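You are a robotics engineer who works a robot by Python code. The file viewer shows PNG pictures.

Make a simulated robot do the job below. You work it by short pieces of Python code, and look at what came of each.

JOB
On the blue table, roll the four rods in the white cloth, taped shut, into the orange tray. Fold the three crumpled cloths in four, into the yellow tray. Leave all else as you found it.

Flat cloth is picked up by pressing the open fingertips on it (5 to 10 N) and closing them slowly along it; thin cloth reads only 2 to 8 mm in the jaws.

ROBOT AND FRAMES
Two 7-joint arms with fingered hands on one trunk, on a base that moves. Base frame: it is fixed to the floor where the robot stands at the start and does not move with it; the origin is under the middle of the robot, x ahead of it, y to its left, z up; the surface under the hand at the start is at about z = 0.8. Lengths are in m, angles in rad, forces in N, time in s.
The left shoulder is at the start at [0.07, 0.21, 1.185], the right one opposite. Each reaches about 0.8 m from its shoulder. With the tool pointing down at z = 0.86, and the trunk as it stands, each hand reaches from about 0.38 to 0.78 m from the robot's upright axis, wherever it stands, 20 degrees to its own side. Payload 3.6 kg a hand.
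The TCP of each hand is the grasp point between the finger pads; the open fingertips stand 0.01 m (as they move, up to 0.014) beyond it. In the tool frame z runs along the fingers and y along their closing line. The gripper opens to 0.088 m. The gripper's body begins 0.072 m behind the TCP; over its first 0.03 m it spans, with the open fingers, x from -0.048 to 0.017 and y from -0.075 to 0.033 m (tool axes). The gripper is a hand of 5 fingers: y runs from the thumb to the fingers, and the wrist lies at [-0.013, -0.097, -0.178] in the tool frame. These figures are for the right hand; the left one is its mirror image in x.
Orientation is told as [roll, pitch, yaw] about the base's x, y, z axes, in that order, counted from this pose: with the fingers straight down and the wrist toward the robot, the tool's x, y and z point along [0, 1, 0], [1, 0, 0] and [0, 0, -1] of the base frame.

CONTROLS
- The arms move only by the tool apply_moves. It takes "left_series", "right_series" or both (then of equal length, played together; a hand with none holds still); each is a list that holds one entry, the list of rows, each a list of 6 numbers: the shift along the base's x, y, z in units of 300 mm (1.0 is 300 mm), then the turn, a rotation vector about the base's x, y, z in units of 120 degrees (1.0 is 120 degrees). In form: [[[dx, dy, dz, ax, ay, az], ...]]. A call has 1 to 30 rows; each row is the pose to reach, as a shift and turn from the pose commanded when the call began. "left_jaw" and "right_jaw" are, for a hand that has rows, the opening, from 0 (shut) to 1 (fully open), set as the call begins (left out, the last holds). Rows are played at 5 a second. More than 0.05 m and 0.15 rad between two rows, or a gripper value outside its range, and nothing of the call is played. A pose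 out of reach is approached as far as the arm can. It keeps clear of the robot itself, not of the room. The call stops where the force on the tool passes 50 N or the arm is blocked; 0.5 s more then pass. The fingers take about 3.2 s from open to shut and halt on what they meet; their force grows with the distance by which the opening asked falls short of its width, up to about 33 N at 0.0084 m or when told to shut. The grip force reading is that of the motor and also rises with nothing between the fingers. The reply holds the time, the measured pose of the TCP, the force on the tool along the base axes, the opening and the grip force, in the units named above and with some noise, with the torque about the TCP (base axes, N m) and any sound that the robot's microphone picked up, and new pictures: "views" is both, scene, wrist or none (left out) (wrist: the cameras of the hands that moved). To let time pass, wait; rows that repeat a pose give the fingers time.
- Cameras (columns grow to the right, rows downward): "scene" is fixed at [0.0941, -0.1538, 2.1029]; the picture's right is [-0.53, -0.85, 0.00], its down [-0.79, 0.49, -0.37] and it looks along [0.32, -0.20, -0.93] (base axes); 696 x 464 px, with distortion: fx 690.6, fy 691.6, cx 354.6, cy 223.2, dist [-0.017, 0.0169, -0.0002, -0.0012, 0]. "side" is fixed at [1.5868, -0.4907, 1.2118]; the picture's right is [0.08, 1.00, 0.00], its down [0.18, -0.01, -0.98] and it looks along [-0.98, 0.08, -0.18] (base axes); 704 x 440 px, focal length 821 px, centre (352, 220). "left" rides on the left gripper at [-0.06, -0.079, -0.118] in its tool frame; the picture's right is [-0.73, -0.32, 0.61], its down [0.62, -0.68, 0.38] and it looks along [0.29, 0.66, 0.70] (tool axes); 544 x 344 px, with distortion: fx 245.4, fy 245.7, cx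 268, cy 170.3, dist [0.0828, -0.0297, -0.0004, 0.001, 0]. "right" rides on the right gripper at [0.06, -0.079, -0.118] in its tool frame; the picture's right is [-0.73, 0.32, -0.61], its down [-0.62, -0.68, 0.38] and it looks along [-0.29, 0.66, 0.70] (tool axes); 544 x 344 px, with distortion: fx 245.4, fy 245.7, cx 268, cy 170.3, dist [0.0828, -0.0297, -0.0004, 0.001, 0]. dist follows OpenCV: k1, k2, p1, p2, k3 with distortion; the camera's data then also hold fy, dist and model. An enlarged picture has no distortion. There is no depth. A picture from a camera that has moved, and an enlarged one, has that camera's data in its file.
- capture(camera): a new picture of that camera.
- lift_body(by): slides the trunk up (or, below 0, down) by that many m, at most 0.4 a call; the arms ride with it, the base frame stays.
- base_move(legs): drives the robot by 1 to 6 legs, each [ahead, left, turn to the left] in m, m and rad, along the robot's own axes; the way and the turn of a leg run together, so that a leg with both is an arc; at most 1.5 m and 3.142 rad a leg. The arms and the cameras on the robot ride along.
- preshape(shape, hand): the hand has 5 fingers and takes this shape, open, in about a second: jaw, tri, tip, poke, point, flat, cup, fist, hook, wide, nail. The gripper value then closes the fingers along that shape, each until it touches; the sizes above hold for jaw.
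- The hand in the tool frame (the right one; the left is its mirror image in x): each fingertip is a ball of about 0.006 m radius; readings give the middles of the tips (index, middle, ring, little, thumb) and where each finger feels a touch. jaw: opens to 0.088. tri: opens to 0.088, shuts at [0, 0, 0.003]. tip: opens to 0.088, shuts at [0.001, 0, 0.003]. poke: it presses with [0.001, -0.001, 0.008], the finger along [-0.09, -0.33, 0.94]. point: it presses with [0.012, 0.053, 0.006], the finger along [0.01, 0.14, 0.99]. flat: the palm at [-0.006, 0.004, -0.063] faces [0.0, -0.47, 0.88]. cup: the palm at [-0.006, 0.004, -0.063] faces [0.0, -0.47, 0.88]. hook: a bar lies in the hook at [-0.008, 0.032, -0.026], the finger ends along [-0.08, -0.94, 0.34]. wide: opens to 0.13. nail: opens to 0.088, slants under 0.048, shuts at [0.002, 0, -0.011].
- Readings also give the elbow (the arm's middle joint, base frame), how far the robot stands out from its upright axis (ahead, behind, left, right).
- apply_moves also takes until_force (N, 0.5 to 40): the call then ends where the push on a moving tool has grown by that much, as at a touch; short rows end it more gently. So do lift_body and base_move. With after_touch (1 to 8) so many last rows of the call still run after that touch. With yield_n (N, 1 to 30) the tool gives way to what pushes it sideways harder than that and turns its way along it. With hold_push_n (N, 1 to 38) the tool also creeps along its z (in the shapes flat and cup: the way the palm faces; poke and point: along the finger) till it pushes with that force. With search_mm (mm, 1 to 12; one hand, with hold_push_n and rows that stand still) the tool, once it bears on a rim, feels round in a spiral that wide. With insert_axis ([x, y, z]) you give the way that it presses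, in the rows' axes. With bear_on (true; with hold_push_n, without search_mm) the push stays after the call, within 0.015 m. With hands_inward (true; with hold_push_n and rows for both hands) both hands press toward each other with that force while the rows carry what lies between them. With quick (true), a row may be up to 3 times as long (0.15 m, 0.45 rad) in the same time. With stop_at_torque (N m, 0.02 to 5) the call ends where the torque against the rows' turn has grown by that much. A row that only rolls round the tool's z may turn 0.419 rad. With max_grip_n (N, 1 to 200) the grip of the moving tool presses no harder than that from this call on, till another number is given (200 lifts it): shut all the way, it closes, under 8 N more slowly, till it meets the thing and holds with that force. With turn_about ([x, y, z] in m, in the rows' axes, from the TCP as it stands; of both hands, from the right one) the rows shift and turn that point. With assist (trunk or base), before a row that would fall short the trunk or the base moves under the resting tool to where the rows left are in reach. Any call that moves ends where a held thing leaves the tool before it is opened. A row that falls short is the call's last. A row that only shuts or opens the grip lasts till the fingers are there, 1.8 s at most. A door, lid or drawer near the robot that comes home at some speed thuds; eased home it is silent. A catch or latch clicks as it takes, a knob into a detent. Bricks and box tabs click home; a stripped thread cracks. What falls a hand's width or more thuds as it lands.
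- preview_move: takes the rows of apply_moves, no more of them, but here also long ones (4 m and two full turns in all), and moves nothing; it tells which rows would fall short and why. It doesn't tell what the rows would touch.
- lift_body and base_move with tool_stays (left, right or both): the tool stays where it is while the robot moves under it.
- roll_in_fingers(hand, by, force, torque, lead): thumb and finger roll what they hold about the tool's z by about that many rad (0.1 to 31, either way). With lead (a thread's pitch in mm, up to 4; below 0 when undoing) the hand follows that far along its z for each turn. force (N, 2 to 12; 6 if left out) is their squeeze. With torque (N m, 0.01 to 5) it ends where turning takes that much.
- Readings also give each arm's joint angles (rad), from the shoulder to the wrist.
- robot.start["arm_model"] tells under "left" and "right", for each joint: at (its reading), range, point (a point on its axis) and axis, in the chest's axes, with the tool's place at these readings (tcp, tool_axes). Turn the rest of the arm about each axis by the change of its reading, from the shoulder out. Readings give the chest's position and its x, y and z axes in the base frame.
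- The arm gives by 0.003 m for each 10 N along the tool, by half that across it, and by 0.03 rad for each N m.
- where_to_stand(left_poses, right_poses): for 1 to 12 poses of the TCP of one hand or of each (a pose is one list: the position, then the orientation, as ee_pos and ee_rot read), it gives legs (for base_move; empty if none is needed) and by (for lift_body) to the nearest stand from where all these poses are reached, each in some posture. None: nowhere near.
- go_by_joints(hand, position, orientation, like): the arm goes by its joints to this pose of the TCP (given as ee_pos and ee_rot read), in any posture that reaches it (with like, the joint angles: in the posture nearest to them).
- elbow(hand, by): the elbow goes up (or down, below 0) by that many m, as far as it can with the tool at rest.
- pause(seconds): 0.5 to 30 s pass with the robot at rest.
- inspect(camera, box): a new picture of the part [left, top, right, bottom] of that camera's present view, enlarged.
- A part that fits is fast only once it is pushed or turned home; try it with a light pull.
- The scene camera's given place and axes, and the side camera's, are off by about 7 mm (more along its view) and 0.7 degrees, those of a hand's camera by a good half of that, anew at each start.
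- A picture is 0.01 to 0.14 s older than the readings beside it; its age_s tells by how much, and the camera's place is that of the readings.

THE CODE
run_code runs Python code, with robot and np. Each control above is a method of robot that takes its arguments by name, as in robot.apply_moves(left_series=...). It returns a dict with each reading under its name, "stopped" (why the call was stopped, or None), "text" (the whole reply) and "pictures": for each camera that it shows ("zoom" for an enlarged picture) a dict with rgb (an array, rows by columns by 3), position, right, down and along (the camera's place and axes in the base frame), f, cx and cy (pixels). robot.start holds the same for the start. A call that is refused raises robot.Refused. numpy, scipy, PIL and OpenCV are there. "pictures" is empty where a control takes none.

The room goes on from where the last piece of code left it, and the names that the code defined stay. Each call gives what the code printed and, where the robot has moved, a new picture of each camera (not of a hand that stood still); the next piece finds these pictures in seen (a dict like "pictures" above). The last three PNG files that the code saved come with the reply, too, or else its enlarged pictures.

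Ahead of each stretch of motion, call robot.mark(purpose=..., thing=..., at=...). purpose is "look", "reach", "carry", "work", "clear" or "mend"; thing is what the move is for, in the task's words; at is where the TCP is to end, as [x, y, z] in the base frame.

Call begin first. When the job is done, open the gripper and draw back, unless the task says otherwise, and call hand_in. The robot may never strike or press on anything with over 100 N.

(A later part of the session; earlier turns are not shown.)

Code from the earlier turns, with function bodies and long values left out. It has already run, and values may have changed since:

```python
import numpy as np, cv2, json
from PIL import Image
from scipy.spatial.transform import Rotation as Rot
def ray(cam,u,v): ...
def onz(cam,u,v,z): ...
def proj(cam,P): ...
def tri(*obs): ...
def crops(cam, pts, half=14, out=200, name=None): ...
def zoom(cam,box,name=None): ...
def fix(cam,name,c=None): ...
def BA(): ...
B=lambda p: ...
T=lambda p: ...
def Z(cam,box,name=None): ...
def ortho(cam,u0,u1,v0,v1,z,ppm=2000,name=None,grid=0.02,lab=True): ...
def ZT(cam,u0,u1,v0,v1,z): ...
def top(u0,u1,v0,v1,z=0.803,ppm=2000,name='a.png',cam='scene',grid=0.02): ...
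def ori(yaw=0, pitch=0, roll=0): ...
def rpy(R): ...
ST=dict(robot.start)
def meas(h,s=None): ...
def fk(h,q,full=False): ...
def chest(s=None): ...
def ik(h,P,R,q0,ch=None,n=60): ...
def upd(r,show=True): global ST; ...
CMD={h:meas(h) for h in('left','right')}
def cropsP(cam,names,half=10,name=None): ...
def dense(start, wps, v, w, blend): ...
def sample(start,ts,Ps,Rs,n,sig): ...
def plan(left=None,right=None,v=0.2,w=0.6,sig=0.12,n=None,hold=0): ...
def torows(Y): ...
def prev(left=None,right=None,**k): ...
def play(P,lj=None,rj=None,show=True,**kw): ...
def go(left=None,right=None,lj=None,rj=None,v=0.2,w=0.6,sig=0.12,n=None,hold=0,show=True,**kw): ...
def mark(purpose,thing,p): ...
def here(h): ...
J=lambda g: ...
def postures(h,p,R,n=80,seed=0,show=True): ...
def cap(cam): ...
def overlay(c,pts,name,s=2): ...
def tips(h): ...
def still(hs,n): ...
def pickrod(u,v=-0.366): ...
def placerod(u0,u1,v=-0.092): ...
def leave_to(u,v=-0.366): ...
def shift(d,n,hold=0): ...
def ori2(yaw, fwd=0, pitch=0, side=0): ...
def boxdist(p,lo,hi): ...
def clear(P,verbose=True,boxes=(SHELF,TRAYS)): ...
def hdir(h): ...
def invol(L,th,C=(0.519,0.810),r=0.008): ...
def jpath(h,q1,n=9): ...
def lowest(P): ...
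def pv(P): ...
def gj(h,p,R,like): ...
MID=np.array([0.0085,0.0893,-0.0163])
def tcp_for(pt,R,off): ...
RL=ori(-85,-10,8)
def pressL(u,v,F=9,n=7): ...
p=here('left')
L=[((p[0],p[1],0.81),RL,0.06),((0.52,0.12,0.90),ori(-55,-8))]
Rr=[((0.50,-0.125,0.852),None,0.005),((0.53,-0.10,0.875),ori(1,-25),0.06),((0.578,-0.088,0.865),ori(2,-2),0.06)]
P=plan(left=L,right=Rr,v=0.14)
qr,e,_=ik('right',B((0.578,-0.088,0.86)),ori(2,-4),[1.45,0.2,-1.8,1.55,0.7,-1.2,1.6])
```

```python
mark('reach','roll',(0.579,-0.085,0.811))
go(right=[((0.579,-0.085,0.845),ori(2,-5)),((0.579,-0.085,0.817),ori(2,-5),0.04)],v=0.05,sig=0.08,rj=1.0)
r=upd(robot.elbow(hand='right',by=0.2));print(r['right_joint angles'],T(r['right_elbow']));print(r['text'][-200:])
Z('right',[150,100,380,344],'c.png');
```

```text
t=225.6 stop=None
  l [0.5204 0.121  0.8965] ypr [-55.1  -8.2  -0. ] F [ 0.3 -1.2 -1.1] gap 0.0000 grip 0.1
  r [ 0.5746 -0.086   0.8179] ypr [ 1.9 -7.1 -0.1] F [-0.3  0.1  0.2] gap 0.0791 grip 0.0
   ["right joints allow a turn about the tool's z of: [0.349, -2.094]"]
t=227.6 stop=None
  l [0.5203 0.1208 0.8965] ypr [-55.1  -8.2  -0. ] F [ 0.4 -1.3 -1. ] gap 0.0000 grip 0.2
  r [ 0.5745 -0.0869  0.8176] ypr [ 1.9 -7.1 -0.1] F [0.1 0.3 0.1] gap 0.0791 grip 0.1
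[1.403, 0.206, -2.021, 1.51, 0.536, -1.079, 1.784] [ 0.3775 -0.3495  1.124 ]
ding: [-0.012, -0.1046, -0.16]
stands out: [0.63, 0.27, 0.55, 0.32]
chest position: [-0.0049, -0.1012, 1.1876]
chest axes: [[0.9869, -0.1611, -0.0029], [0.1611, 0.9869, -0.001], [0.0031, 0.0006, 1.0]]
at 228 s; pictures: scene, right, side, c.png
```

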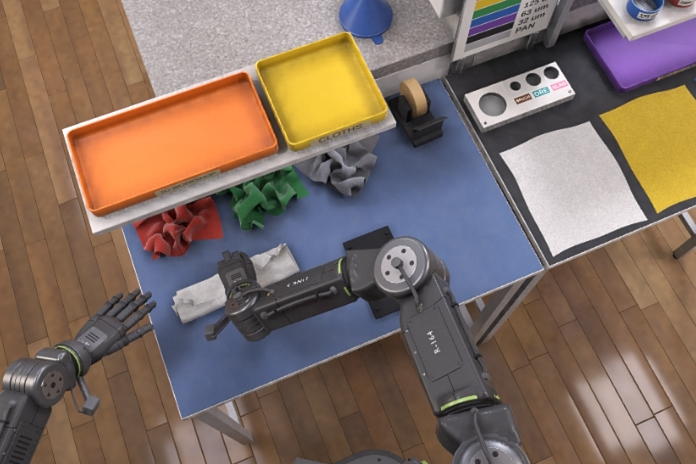

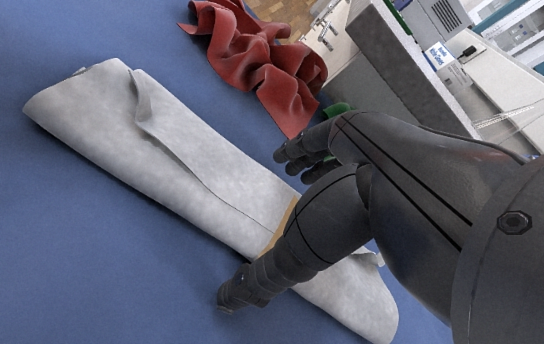

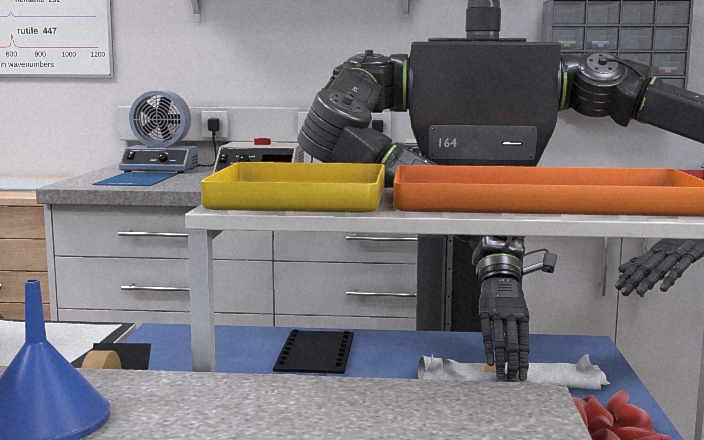

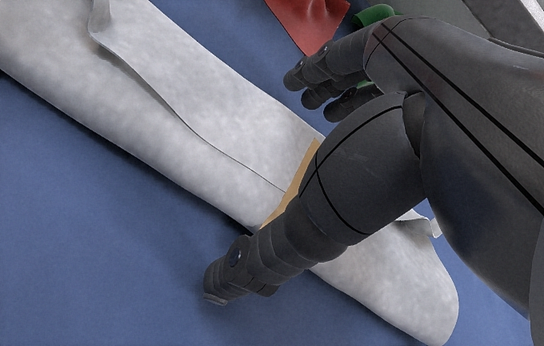

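```python
def sync(h): CMD[h]=meas(h)
sync('right')
go(right=[((0.578,-0.086,0.8115),ori(2,0),0.02)],sig=0.08,show=False)
r=play(still(['right'],12),rj=0,hold_push_n=4,max_grip_n=14)
print(ST['right_fingertips'])
Z('right',[60,60,380,344],'c.png');Z('left',[270,20,400,200],'b.png');Z('side',[400,300,620,400],'a.png');
```

```text
t=235.7 stop=None
  l [0.5204 0.1211 0.8965] ypr [-55.1  -8.2  -0. ] F [ 0.3 -1.3 -0.8] gap 0.0000 grip 0.2
  r [ 0.579  -0.0851  0.8113] ypr [ 2.  -0.1  0. ] F [2.4 0.5 3.6] gap 0.0445 grip 13.6
   ["right joints allow a turn about the tool's z of: [1.222, -0.698]", 'right_touch: [-, -, -, -, [0.0015, -0.0298, 0.0024]]']
[[0.0048, 0.0245, 0.0037], [-0.0085, 0.0251, 0.0045], [-0.0229, 0.0241, -0.0005], [-0.0354, 0.0187, -0.0097], [0.0009, -0.0361, 0.0019]]
at 236 s; pictures: scene, right, side, c.png, b.png, a.png
```

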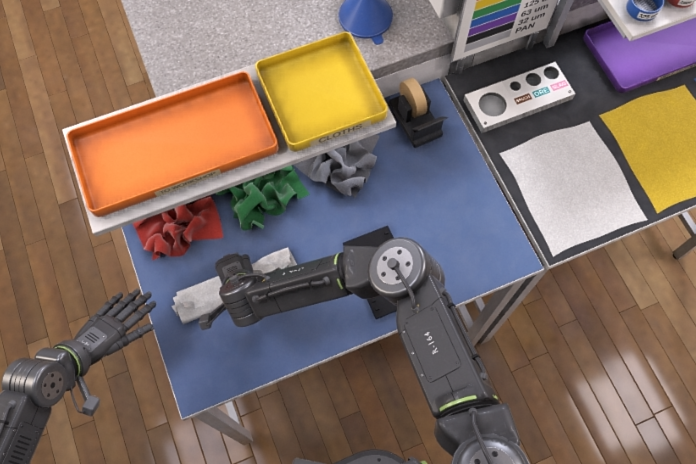

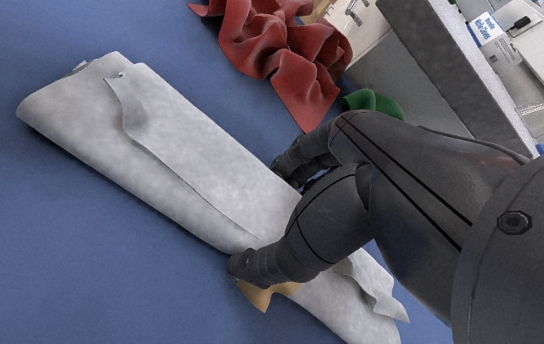

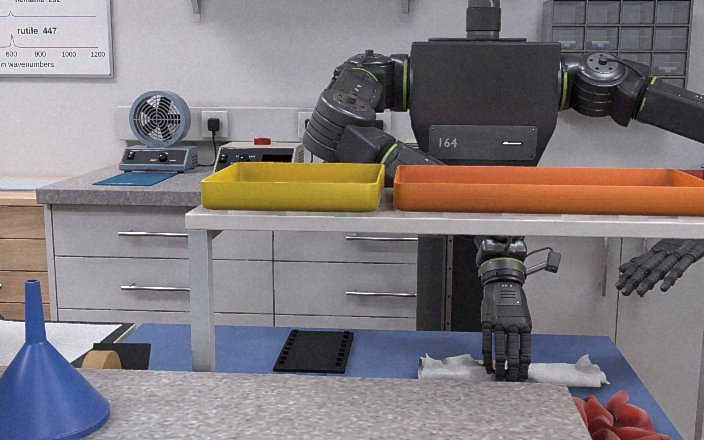

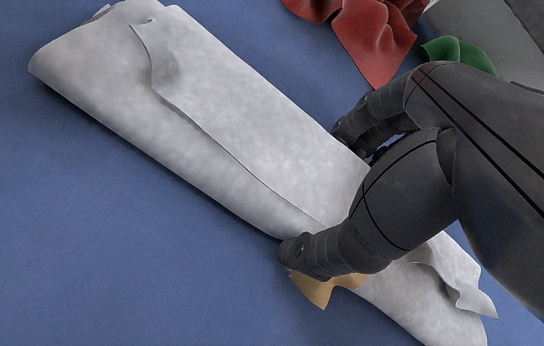

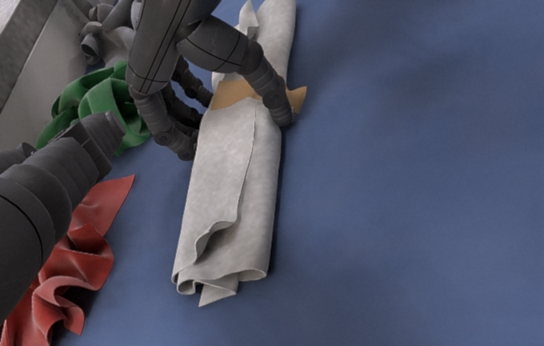

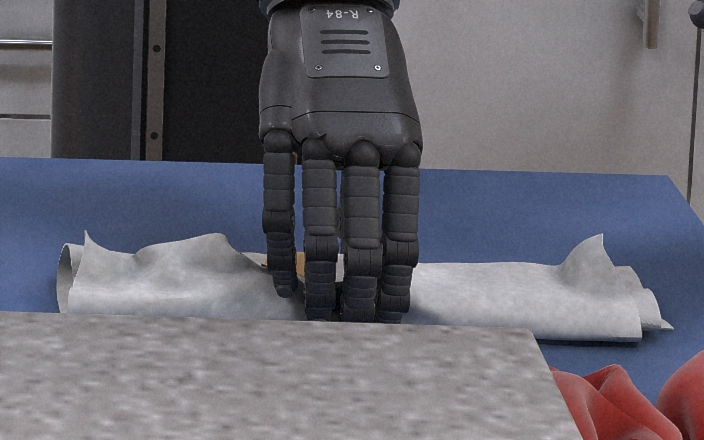

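```python
mark('carry','roll',(0.745,-0.086,1.085))
p=here('right')
go(right=[(p+[-0.002,0,0.018],None,0.02)],sig=0.12,hold=3)
print(ST['right_fingertips'],ST['right_ft_torque'])
Z('right',[0,30,420,344],'c.png');Z('left',[270,20,400,200],'b.png');Z('side',[400,300,620,400],'a.png');
```

```text
t=238.3 stop=None
  l [0.5205 0.1211 0.8965] ypr [-55.1  -8.2  -0. ] F [ 0.5 -1.2 -0.6] gap 0.0000 grip 0.0
  r [ 0.5763 -0.0855  0.827 ] ypr [1.9 0.  0. ] F [1.  0.5 0. ] gap 0.0066 grip 14.4
   ["right joints allow a turn about the tool's z of: [1.222, -0.698]"]
[[0.0034, 0.0036, 0.0021], [-0.0088, 0.0039, 0.0016], [-0.0224, 0.0151, -0.0011], [-0.0358, 0.0033, -0.0097], [0.0009, -0.0053, -0.0009]] [-0.05, -0.03, 0.01]
at 239 s; pictures: scene, right, side, c.png, b.png, a.png
```

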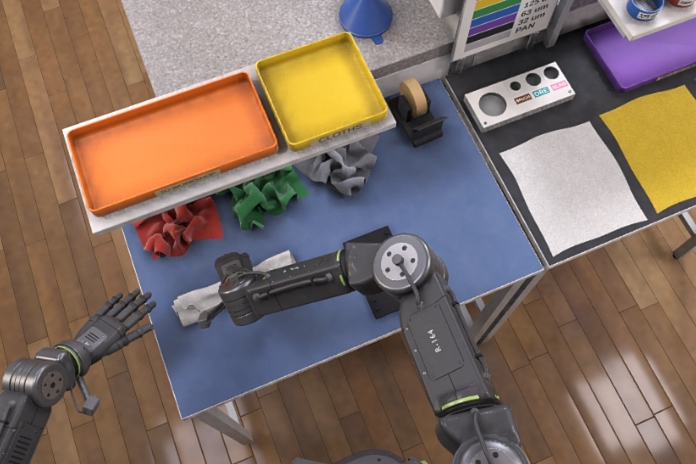

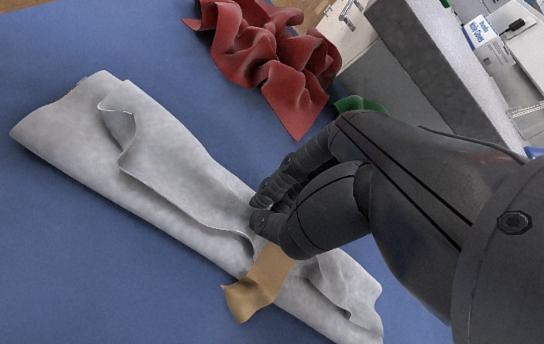

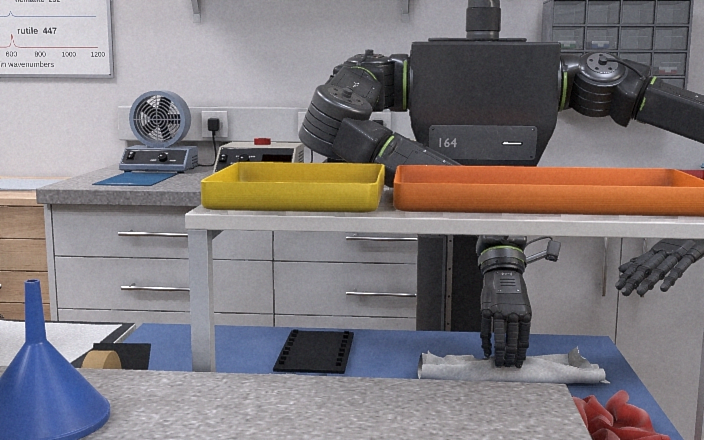

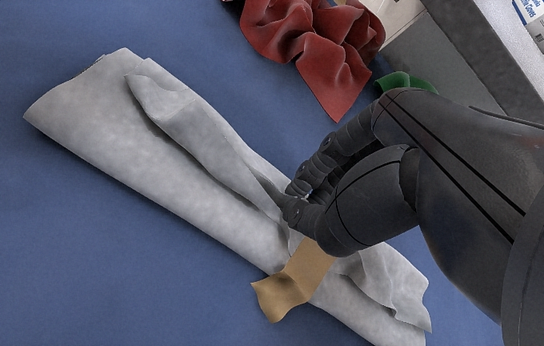

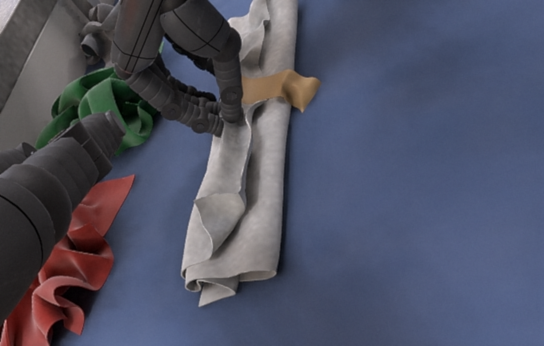

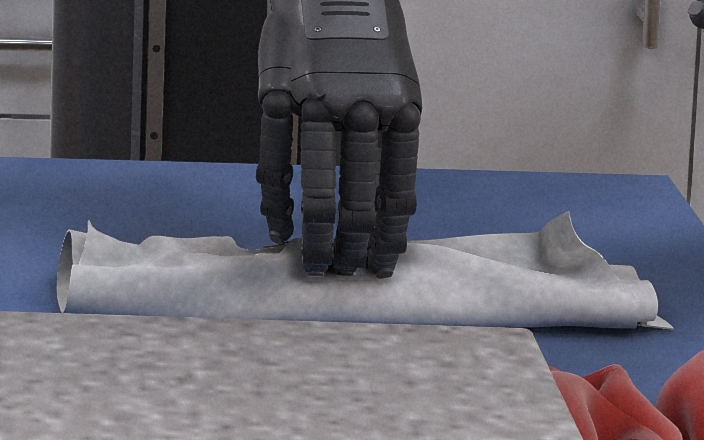

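```python
mark('mend','roll',(0.575,-0.086,0.86))
p=here('right')
go(right=[(p+[0,0,0.001],None,0.002),(p+[-0.005,0,0.036],None,0.04)],rj=J(0.06),sig=0.1)
Z('right',[0,30,420,344],'c.png');Z('left',[280,30,370,110],'b.png');Z('side',[400,300,620,400],'a.png');
```

```text
t=241.7 stop=None
  l [0.5204 0.121  0.8965] ypr [-55.1  -8.2  -0. ] F [ 0.5 -1.1 -0.7] gap 0.0000 grip 0.0
  r [ 0.5716 -0.0856  0.8628] ypr [ 1.9 -0.1  0.1] F [ 0.5  0.4 -0.4] gap 0.0576 grip 0.2
   ["right joints allow a turn about the tool's z of: [1.222, -0.698]"]
at 242 s; pictures: scene, right, side, c.png, b.png, a.png
```

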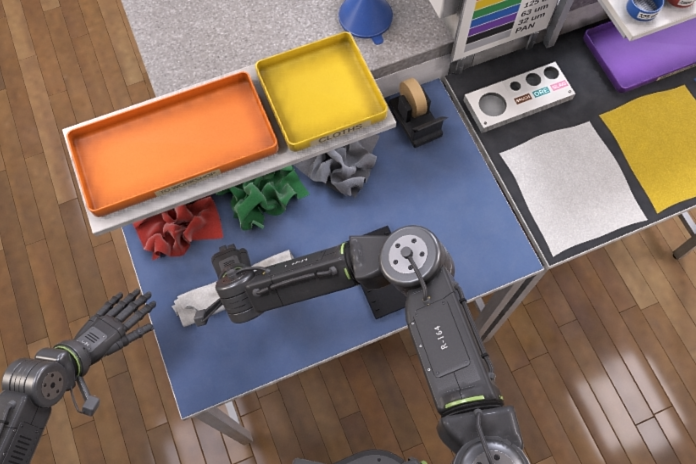

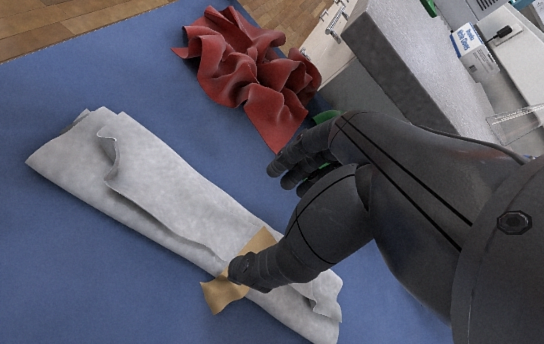

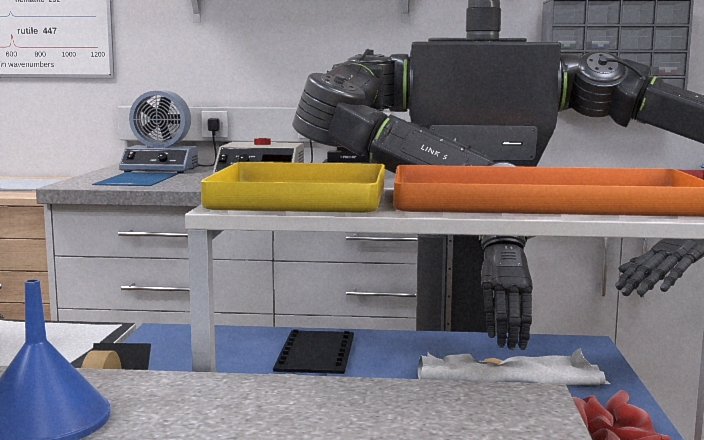

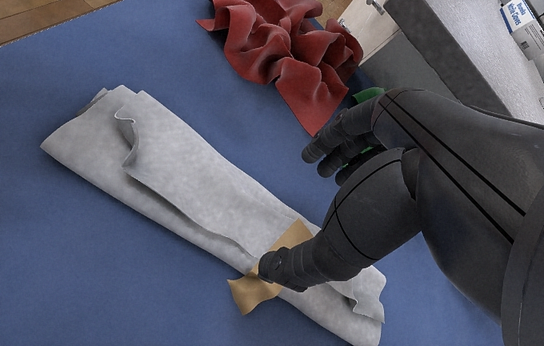

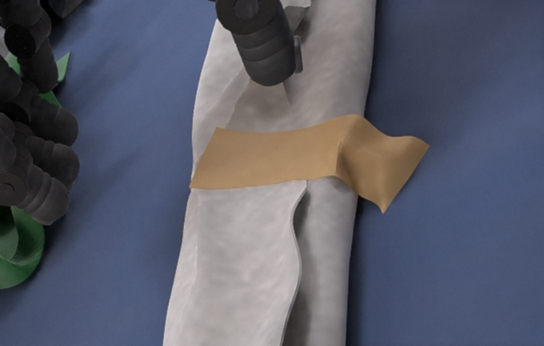

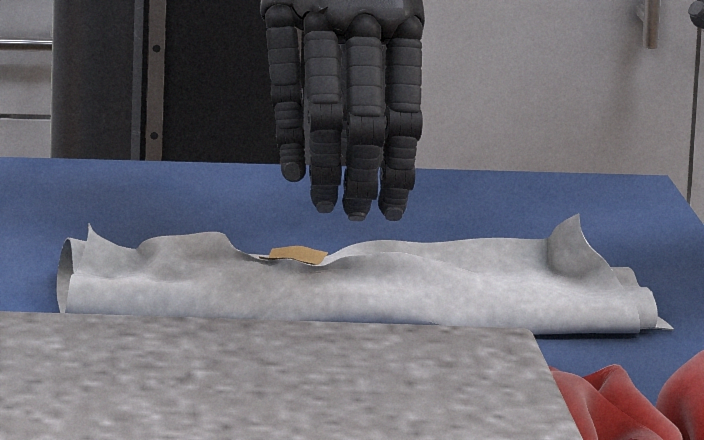

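```python
c=cap('right');a=ortho(c,0.51,0.64,-0.24,0.06,0.82,3000)
c=ZT('left',0.51,0.64,-0.24,0.06,0.82);b=ortho(c,0.51,0.64,-0.24,0.06,0.82,3000)
Image.fromarray(np.vstack([a,b])).save('a.png')
Z('right',[170,220,290,330],'b.png');Z('left',[265,100,365,200],'c.png');
```

```text
at 242 s; pictures: a.png, b.png, c.png
```

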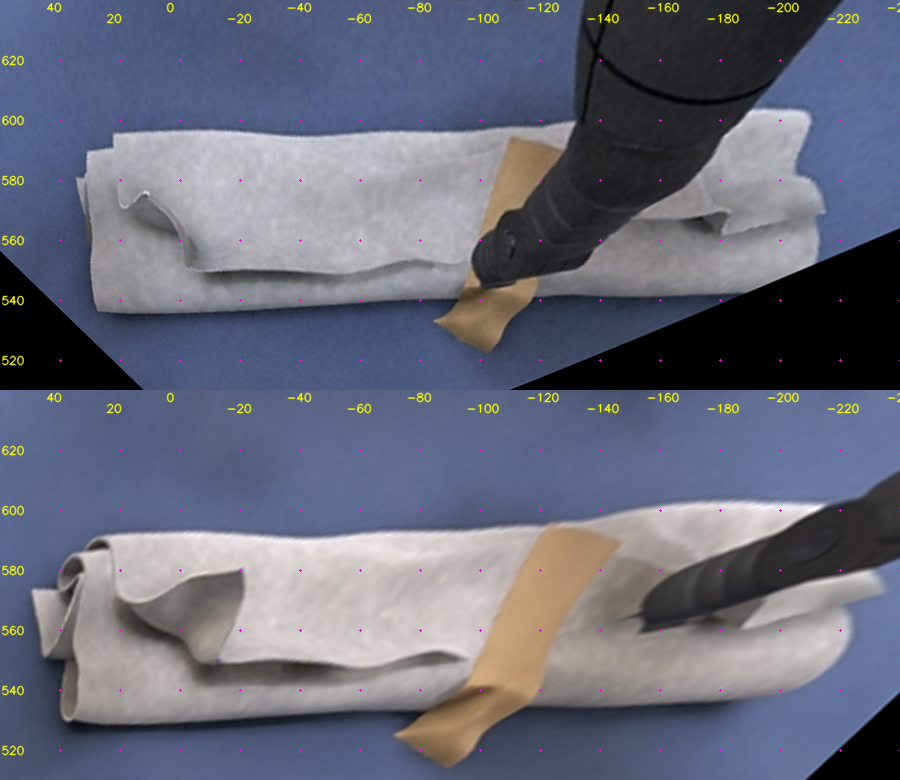

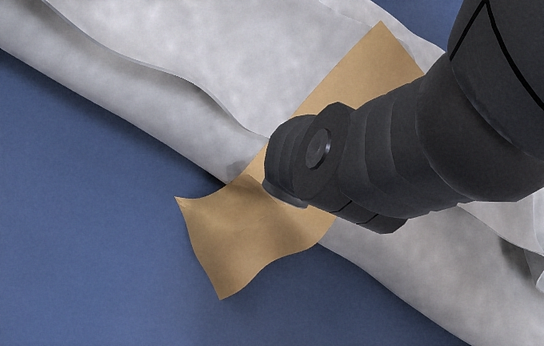

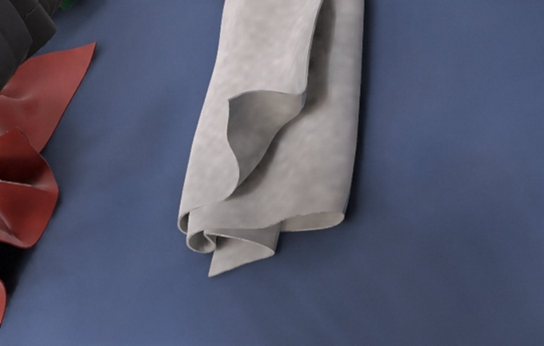

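```python
RF=ori(-16,-26,2)
t=tcp_for((0.592,-0.121,0.832),RF,MID);print(t)
mark('mend','tape',t)
Rr=[((0.565,-0.13,0.885),ori(12,-3)),((0.585,-0.30,0.89),ori(48,-8))]
L=[((0.51,0.08,0.885),ori(-48,-12),0.05),(t+[-0.005,0.03,0.04],ori(-22,-23,1)),(t+[0,0,0.012],RF)]
P=plan(left=L,right=Rr,v=0.12);pv(P)
```

```text
[ 0.5197 -0.1085  0.7779]
['every row is in reach'] 16
left shelf clearance (np.float64(0.128), 0, 3) ik err 0.0001 q [ 0.3   0.29 -0.95  1.73 -0.43 -0.89  0.95] elbow [0.1851 0.1758 0.9046]
right shelf clearance (np.float64(0.082), 15, 2) ik err 0.002 q [ 1.61  0.9  -2.07  1.57  1.99 -0.35 -0.49] elbow [ 0.2898 -0.5335  1.1838]
hands apart 0.103 0
left table clearance (np.float64(0.0), 15, 5)
right table clearance (np.float64(0.062), 0, 5)
at 242 s; pictures: scene, side
```

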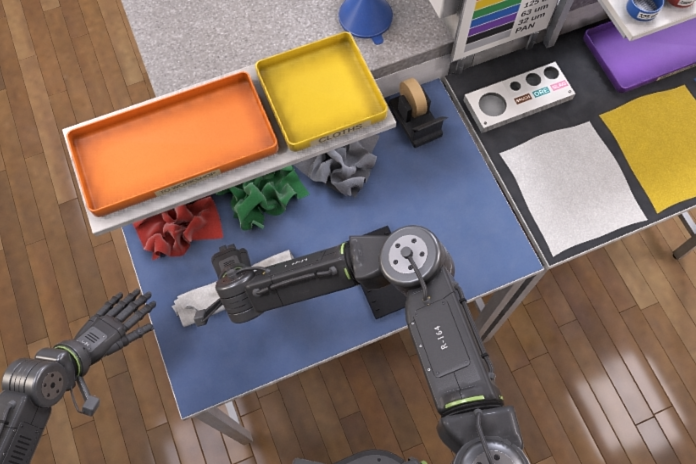

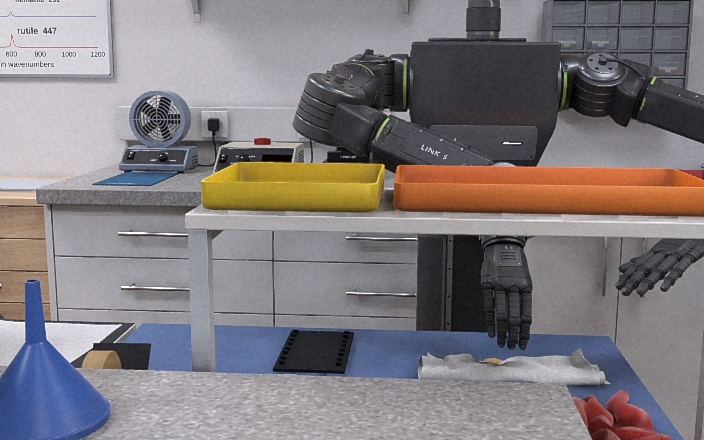

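```python
L=[((0.51,0.08,0.885),ori(-48,-12),0.05),((0.50,-0.01,0.84),ori(-28,-22,1))]
go(left=L,right=Rr,v=0.12)
top(0.50,0.66,-0.24,0.06,0.82,3000,'a.png');Z('right',[0,0,260,150],'b.png');Z('left',[280,40,440,200],'c.png');
```

```text
t=244.4 stop=None
  l [ 0.5006 -0.0095  0.8372] ypr [-28.1 -22.    1.1] F [ 0.6 -1.2 -1. ] gap 0.0000 grip 0.1
  r [ 0.5845 -0.3016  0.8876] ypr [48.1 -7.9  0.3] F [-0.1  0.5  0.2] gap 0.0578 grip 0.1
   ["left joints allow a turn about the tool's z of: [0.698, -1.222]", "right joints allow a turn about the tool's z of: [0.0, -1.222]"]
at 244 s; pictures: scene, right, left, side, a.png, b.png, c.png
```

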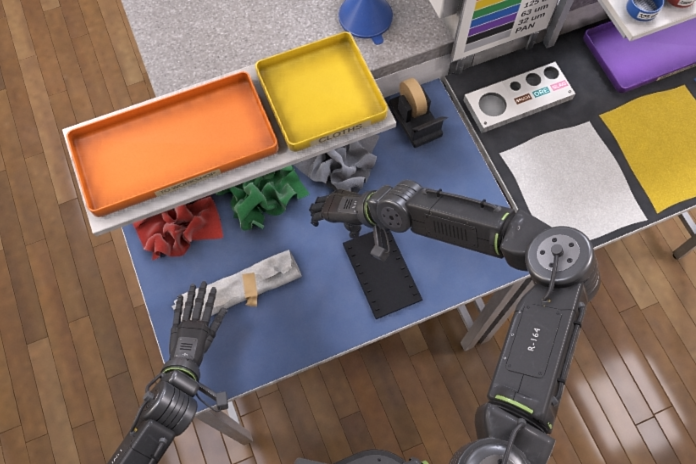

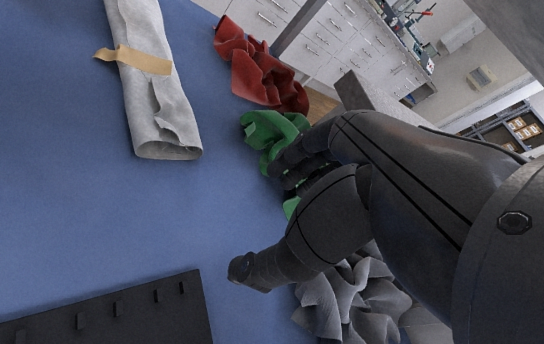

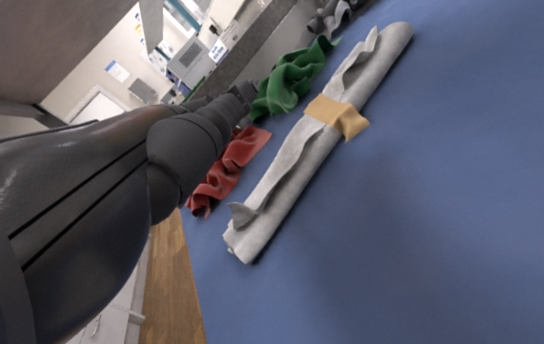

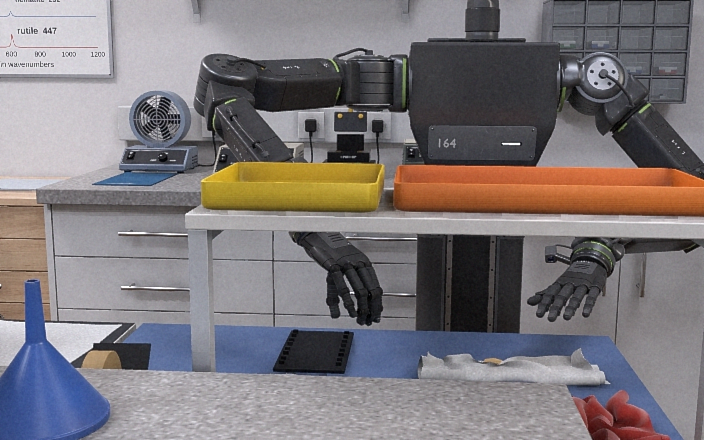

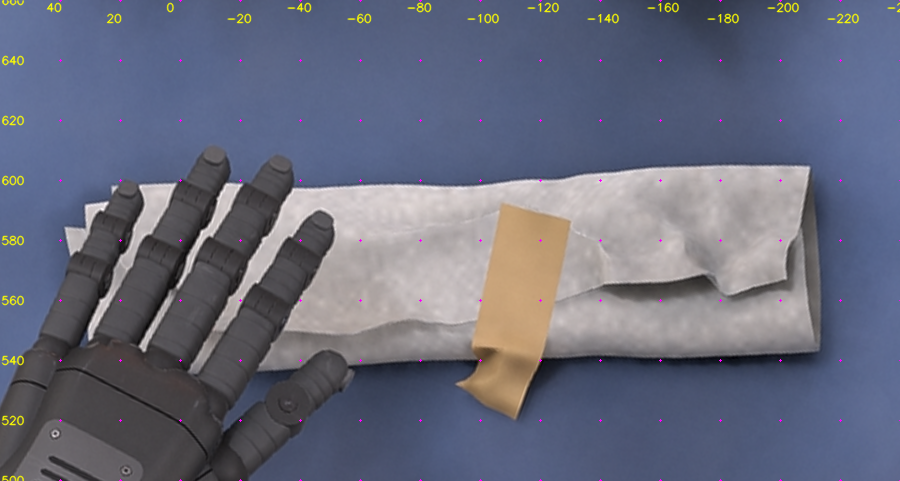

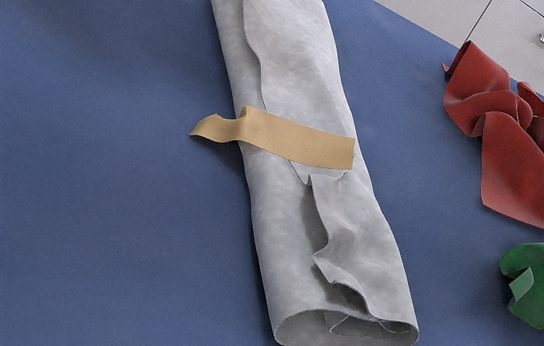

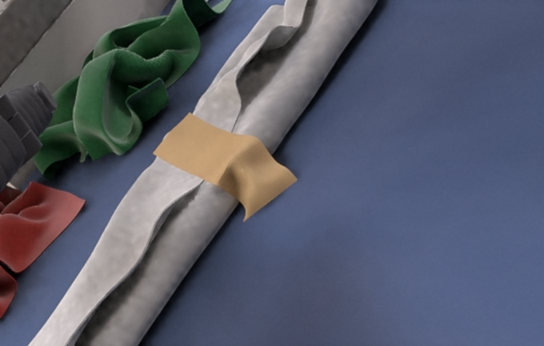

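```python
RF=ori(-13,-26,2)
t=tcp_for((0.586,-0.117,0.828),RF,MID)
go(left=[(t+[-0.003,0.02,0.03],ori(-16,-25,2)),(t+[0,0,0.016],RF),(t,RF,0.04)],v=0.1,sig=0.1,show=False)
p=here('left')
P=plan(left=[((p[0]+0.030,p[1],p[2]),RF)],v=0.02,sig=0.08,hold=2)
P['left']=np.vstack([np.zeros((6,6)),P['left']])
r=play(P,hold_push_n=12)
print([T(p) for p in tips('left')])
top(0.50,0.66,-0.24,0.06,0.82,3000,'a.png');Z('right',[60,0,260,170],'b.png');
```

```text
t=251.5 stop=None
  l [ 0.543  -0.1077  0.7626] ypr [-12.9 -27.6   1.6] F [ 0.6 -0.  11.1] gap 0.0000 grip 0.1
  r [ 0.5833 -0.302   0.888 ] ypr [48.2 -8.   0.3] F [-0.6  0.5  0.1] gap 0.0576 grip 0.1
   ["left joints allow a turn about the tool's z of: [1.571, -0.698]"]
[array([ 0.6017, -0.1322,  0.8196]), array([ 0.6139, -0.1147,  0.8168]), array([ 0.6099, -0.096 ,  0.8173]), array([ 0.5938, -0.0733,  0.8216]), array([ 0.5592, -0.1468,  0.8194])]
at 252 s; pictures: scene, left, side, a.png, b.png
```

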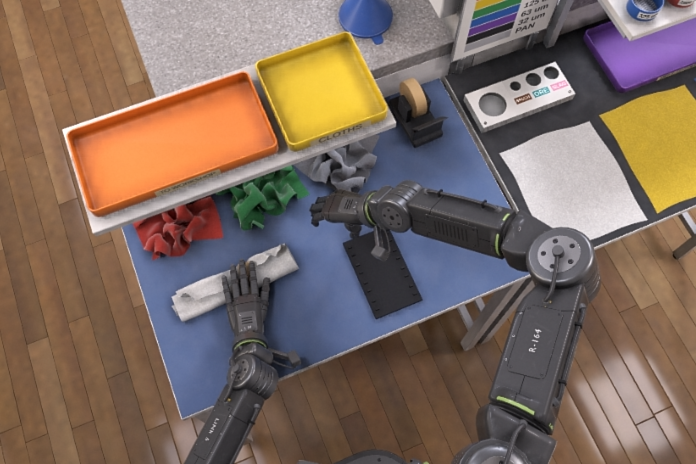

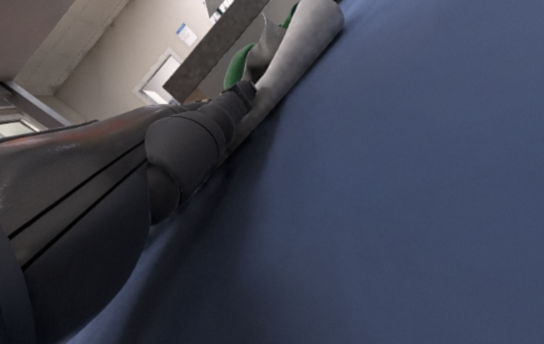

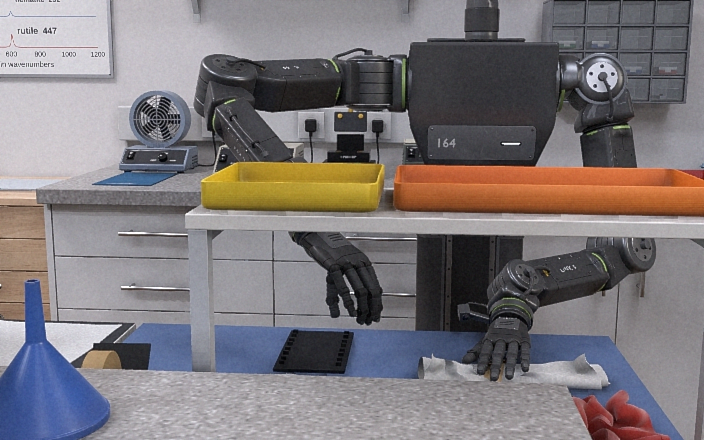

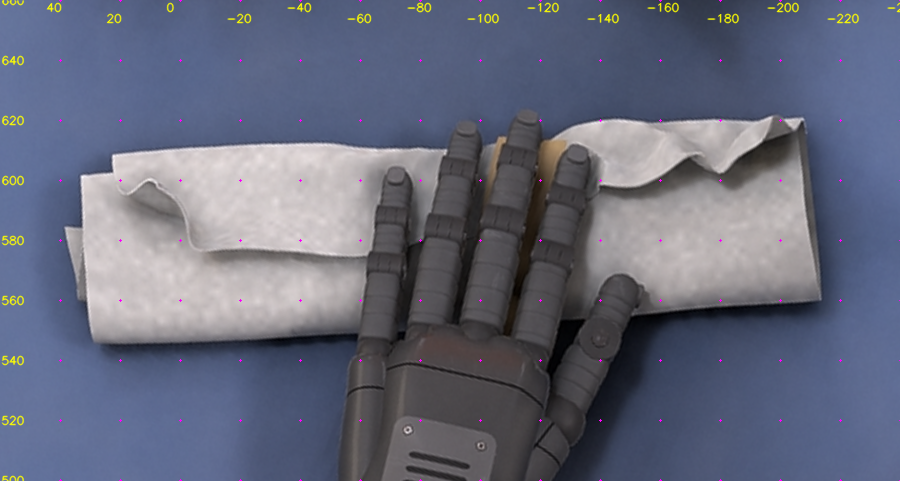

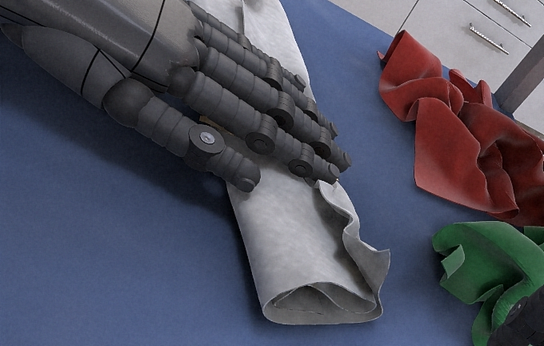

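```python
p=here('left')
RP=ori(-13,-10,2)
t=tcp_for((0.535,-0.107,0.85),RP,MID)
go(left=[((p[0]-0.002,p[1],0.785),RF,0.05),(t,RP)],v=0.08,sig=0.1)
top(0.50,0.66,-0.24,0.06,0.82,3000,'a.png');Z('right',[90,10,220,120],'b.png');Z('left',[240,50,400,210],'c.png');
```

```text
t=254.2 stop=None
  l [ 0.4505 -0.0952  0.8116] ypr [-13.  -10.1   1.9] F [ 0.5 -1.1  0.1] gap 0.0806 grip 0.1
  r [ 0.5843 -0.3023  0.8874] ypr [48.2 -7.9  0.3] F [-0.5  0.6  0.4] gap 0.0576 grip 0.1
   off by [ 0.0002  0.0004 -0.0066]
   ["left joints allow a turn about the tool's z of: [4.363, -0.524]"]
at 254 s; pictures: scene, left, side, a.png, b.png, c.png
```

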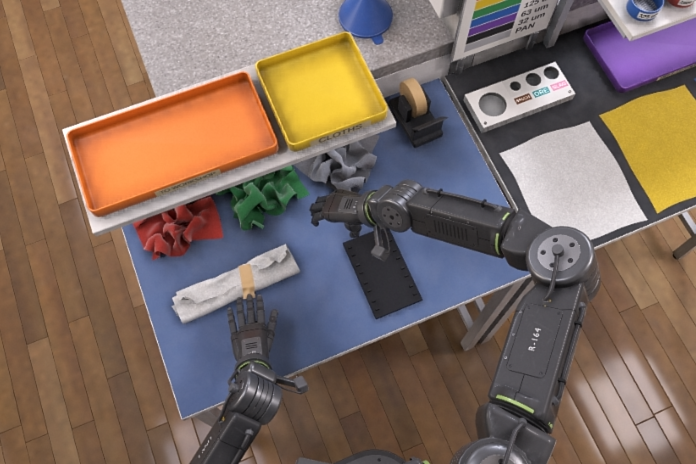

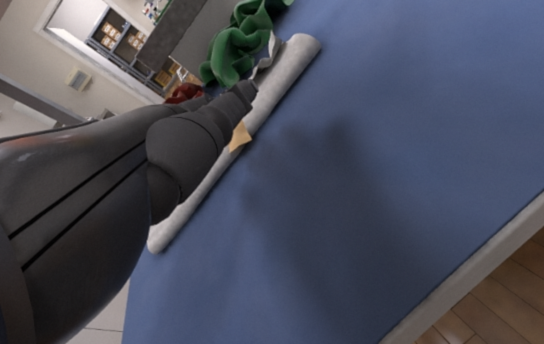

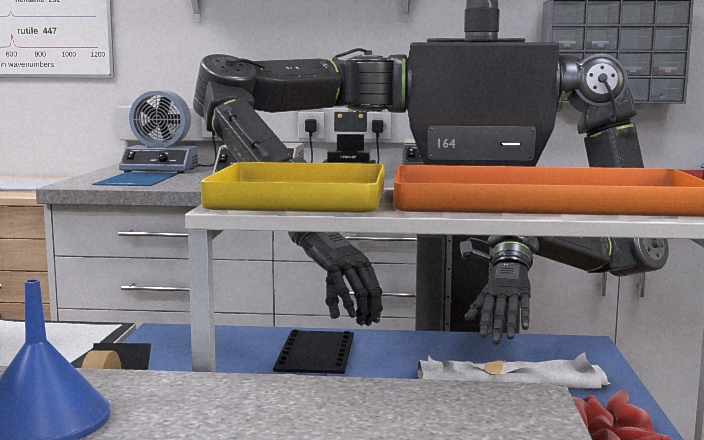

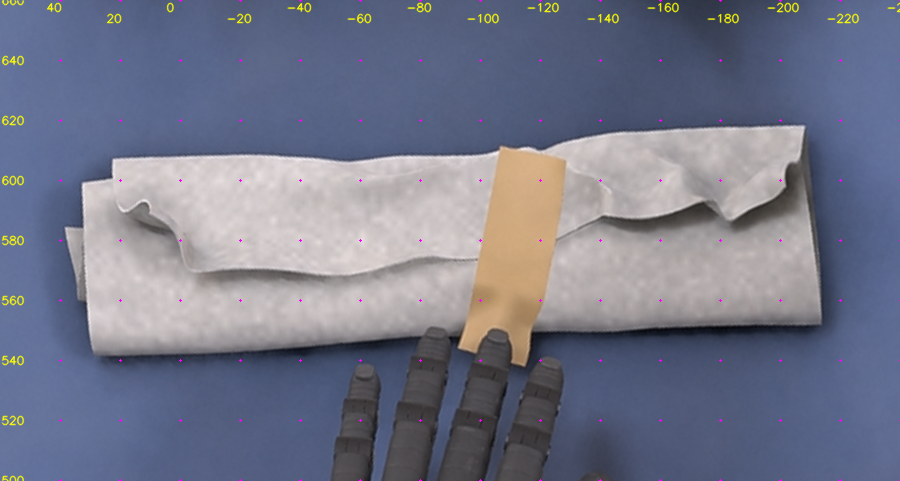

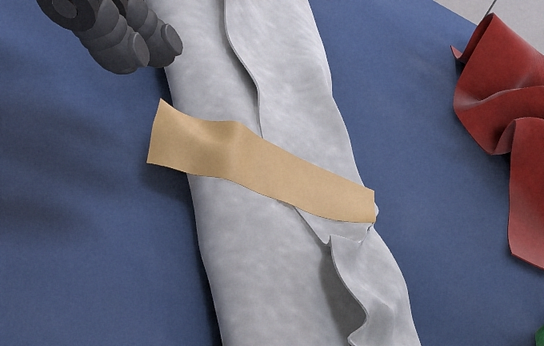

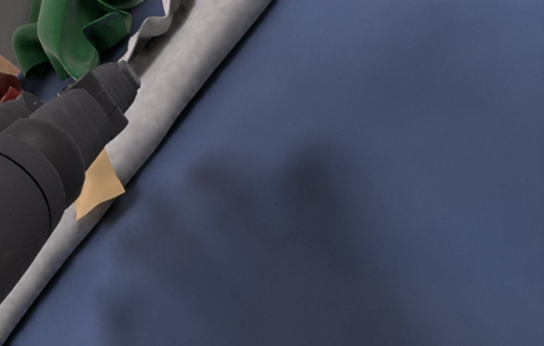

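```python
def play(P,lj=None,rj=None,show=True,**kw):
    a={h+'_series':torows(Y) for h,Y in P.items()}
    if lj is not None:a['left_jaw']=float(lj)
    if rj is not None:a['right_jaw']=float(rj)
    r=upd(robot.apply_moves(**a,**kw),show)
    for h,Y in P.items():
        p=CMD[h][0]+Y[-1,:3];R=Rot.from_rotvec(Y[-1,3:]).as_matrix()@CMD[h][1]
        m=meas(h);F=np.array(r[h+'_ft_force']);short='out of reach' in r['text']
        if 'hold_push_n' in kw:
            z=m[1][:,2] if r[h+'_shape'] not in('flat','cup') else m[1]@np.array([0,-0.47,0.88])
            CMD[h]=(m[0]+z*max(0,-F@z)*0.00035,R)
        elif r['stopped'] or short: CMD[h]=(m[0],m[1] if (short or Rot.from_matrix(R@m[1].T).magnitude()>0.03) else R)
        elif np.linalg.norm(F)<2.8: CMD[h]=(m[0] if np.linalg.norm(m[0]-p)>0.001 else p, m[1] if Rot.from_matrix(R@m[1].T).magnitude()>0.015 else R)
        else: CMD[h]=(p,R)
    extra=[l for l in r['text'].split('\n') if not l.startswith(('clock','left_','right_','trunk','robot x','stands','chest','left joints','right joints'))]
    extra+=[l for l in r['text'].split('\n') if 'touch' in l and l.startswith(('left_','right_'))]
    if extra and (show or r['stopped'] or 'out of reach' in r['text']): print('  ',extra)
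    return r
sync('left');sync('right')
t=tcp_for((0.565,-0.109,0.826),RP,MID)
mark('work','tape',t)
go(left=[(t+[0,0,0.014],RP),(t,RP,0.04)],v=0.06,sig=0.08,show=False)
r=play(still(['left'],8),hold_push_n=11)
print([T(p) for p in tips('left')])
p=here('left')
mark('clear','tape',(0.50,0.11,0.90))
L=[(p+[0,0,0.03],RP,0.06),((0.50,0.11,0.90),ori(-50,-8))]
Rr=[((0.584,-0.30,0.888),None,0.002),((0.578,-0.22,0.88),ori(25,-5))]
P=plan(left=L,right=Rr,v=0.14);play(P,rj=1.0)
top(0.50,0.66,-0.24,0.06,0.82,3000,'a.png');Z('right',[60,20,300,230],'b.png');Z('left',[270,30,400,160],'c.png');
```

```text
t=258.0 stop=None
  l [ 0.4748 -0.0959  0.7799] ypr [-13.2 -11.1   2.2] F [-0.4 -1.9  7.5] gap 0.0806 grip 0.0
  r [ 0.5837 -0.3023  0.8877] ypr [48.2 -8.   0.3] F [-0.3  0.5  0.4] gap 0.0576 grip 0.1
[array([ 0.5456, -0.1238,  0.8155]), array([ 0.5623, -0.1078,  0.8191]), array([ 0.5557, -0.0867,  0.818 ]), array([ 0.5403, -0.0656,  0.825 ]), array([ 0.5062, -0.139 ,  0.8272])]
t=262.0 stop=None
  l [0.5008 0.1098 0.898 ] ypr [-49.8  -8.1   0.1] F [-0.6 -0.9 -0.6] gap 0.0806 grip 0.0
  r [ 0.5781 -0.2179  0.8807] ypr [25. -5. -0.] F [-0.2 -0.2  0.2] gap 0.0826 grip 0.0
at 262 s; pictures: scene, right, left, side, a.png, b.png, c.png
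```

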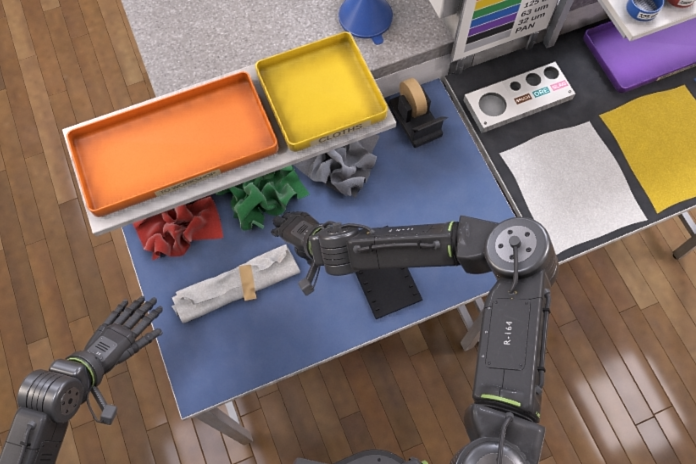

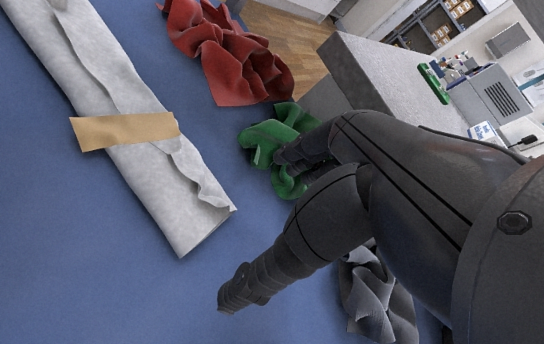

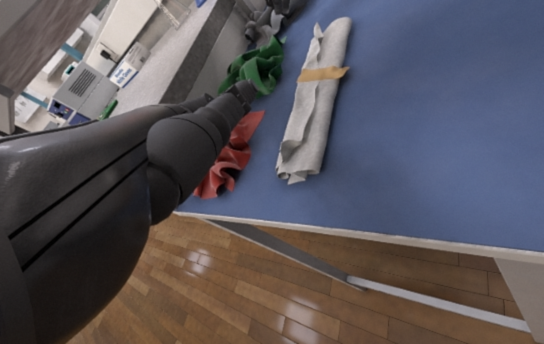

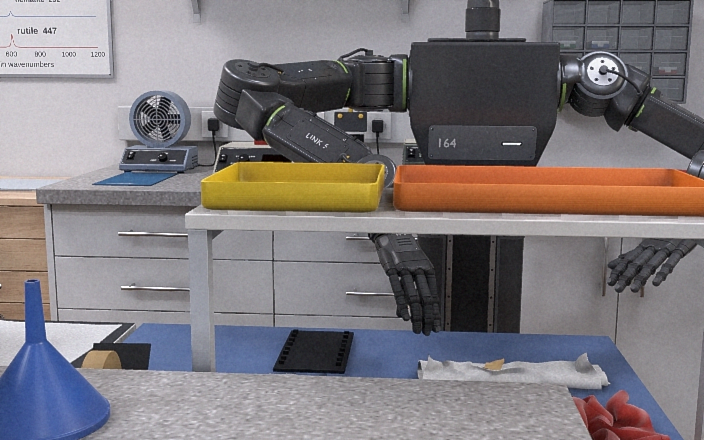

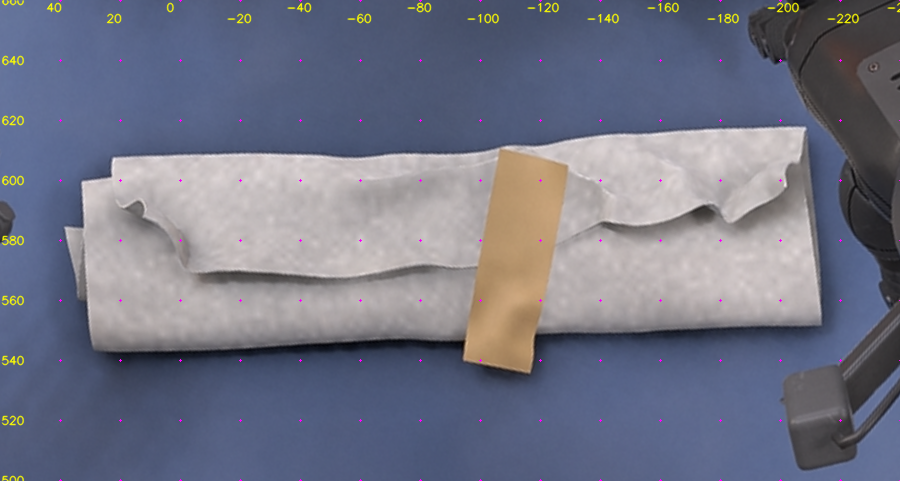

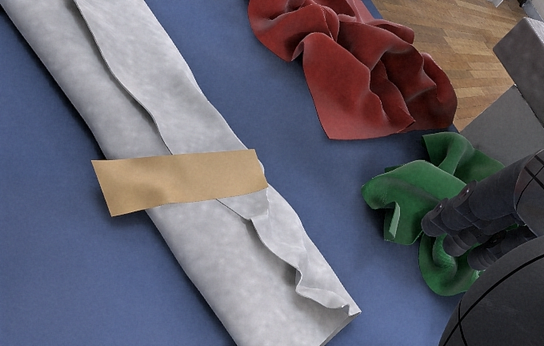

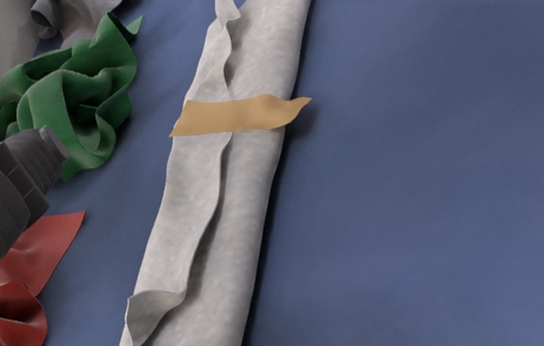

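```python
ca=Z('right',[60,95,190,170],'a.png');cb=Z('left',[285,50,365,100],'b.png');cc=Z('side',[455,345,535,395],'c.png')
cs_=Z('scene',[225,255,275,310])
```

```text
at 262 s; pictures: a.png, b.png, c.png
```

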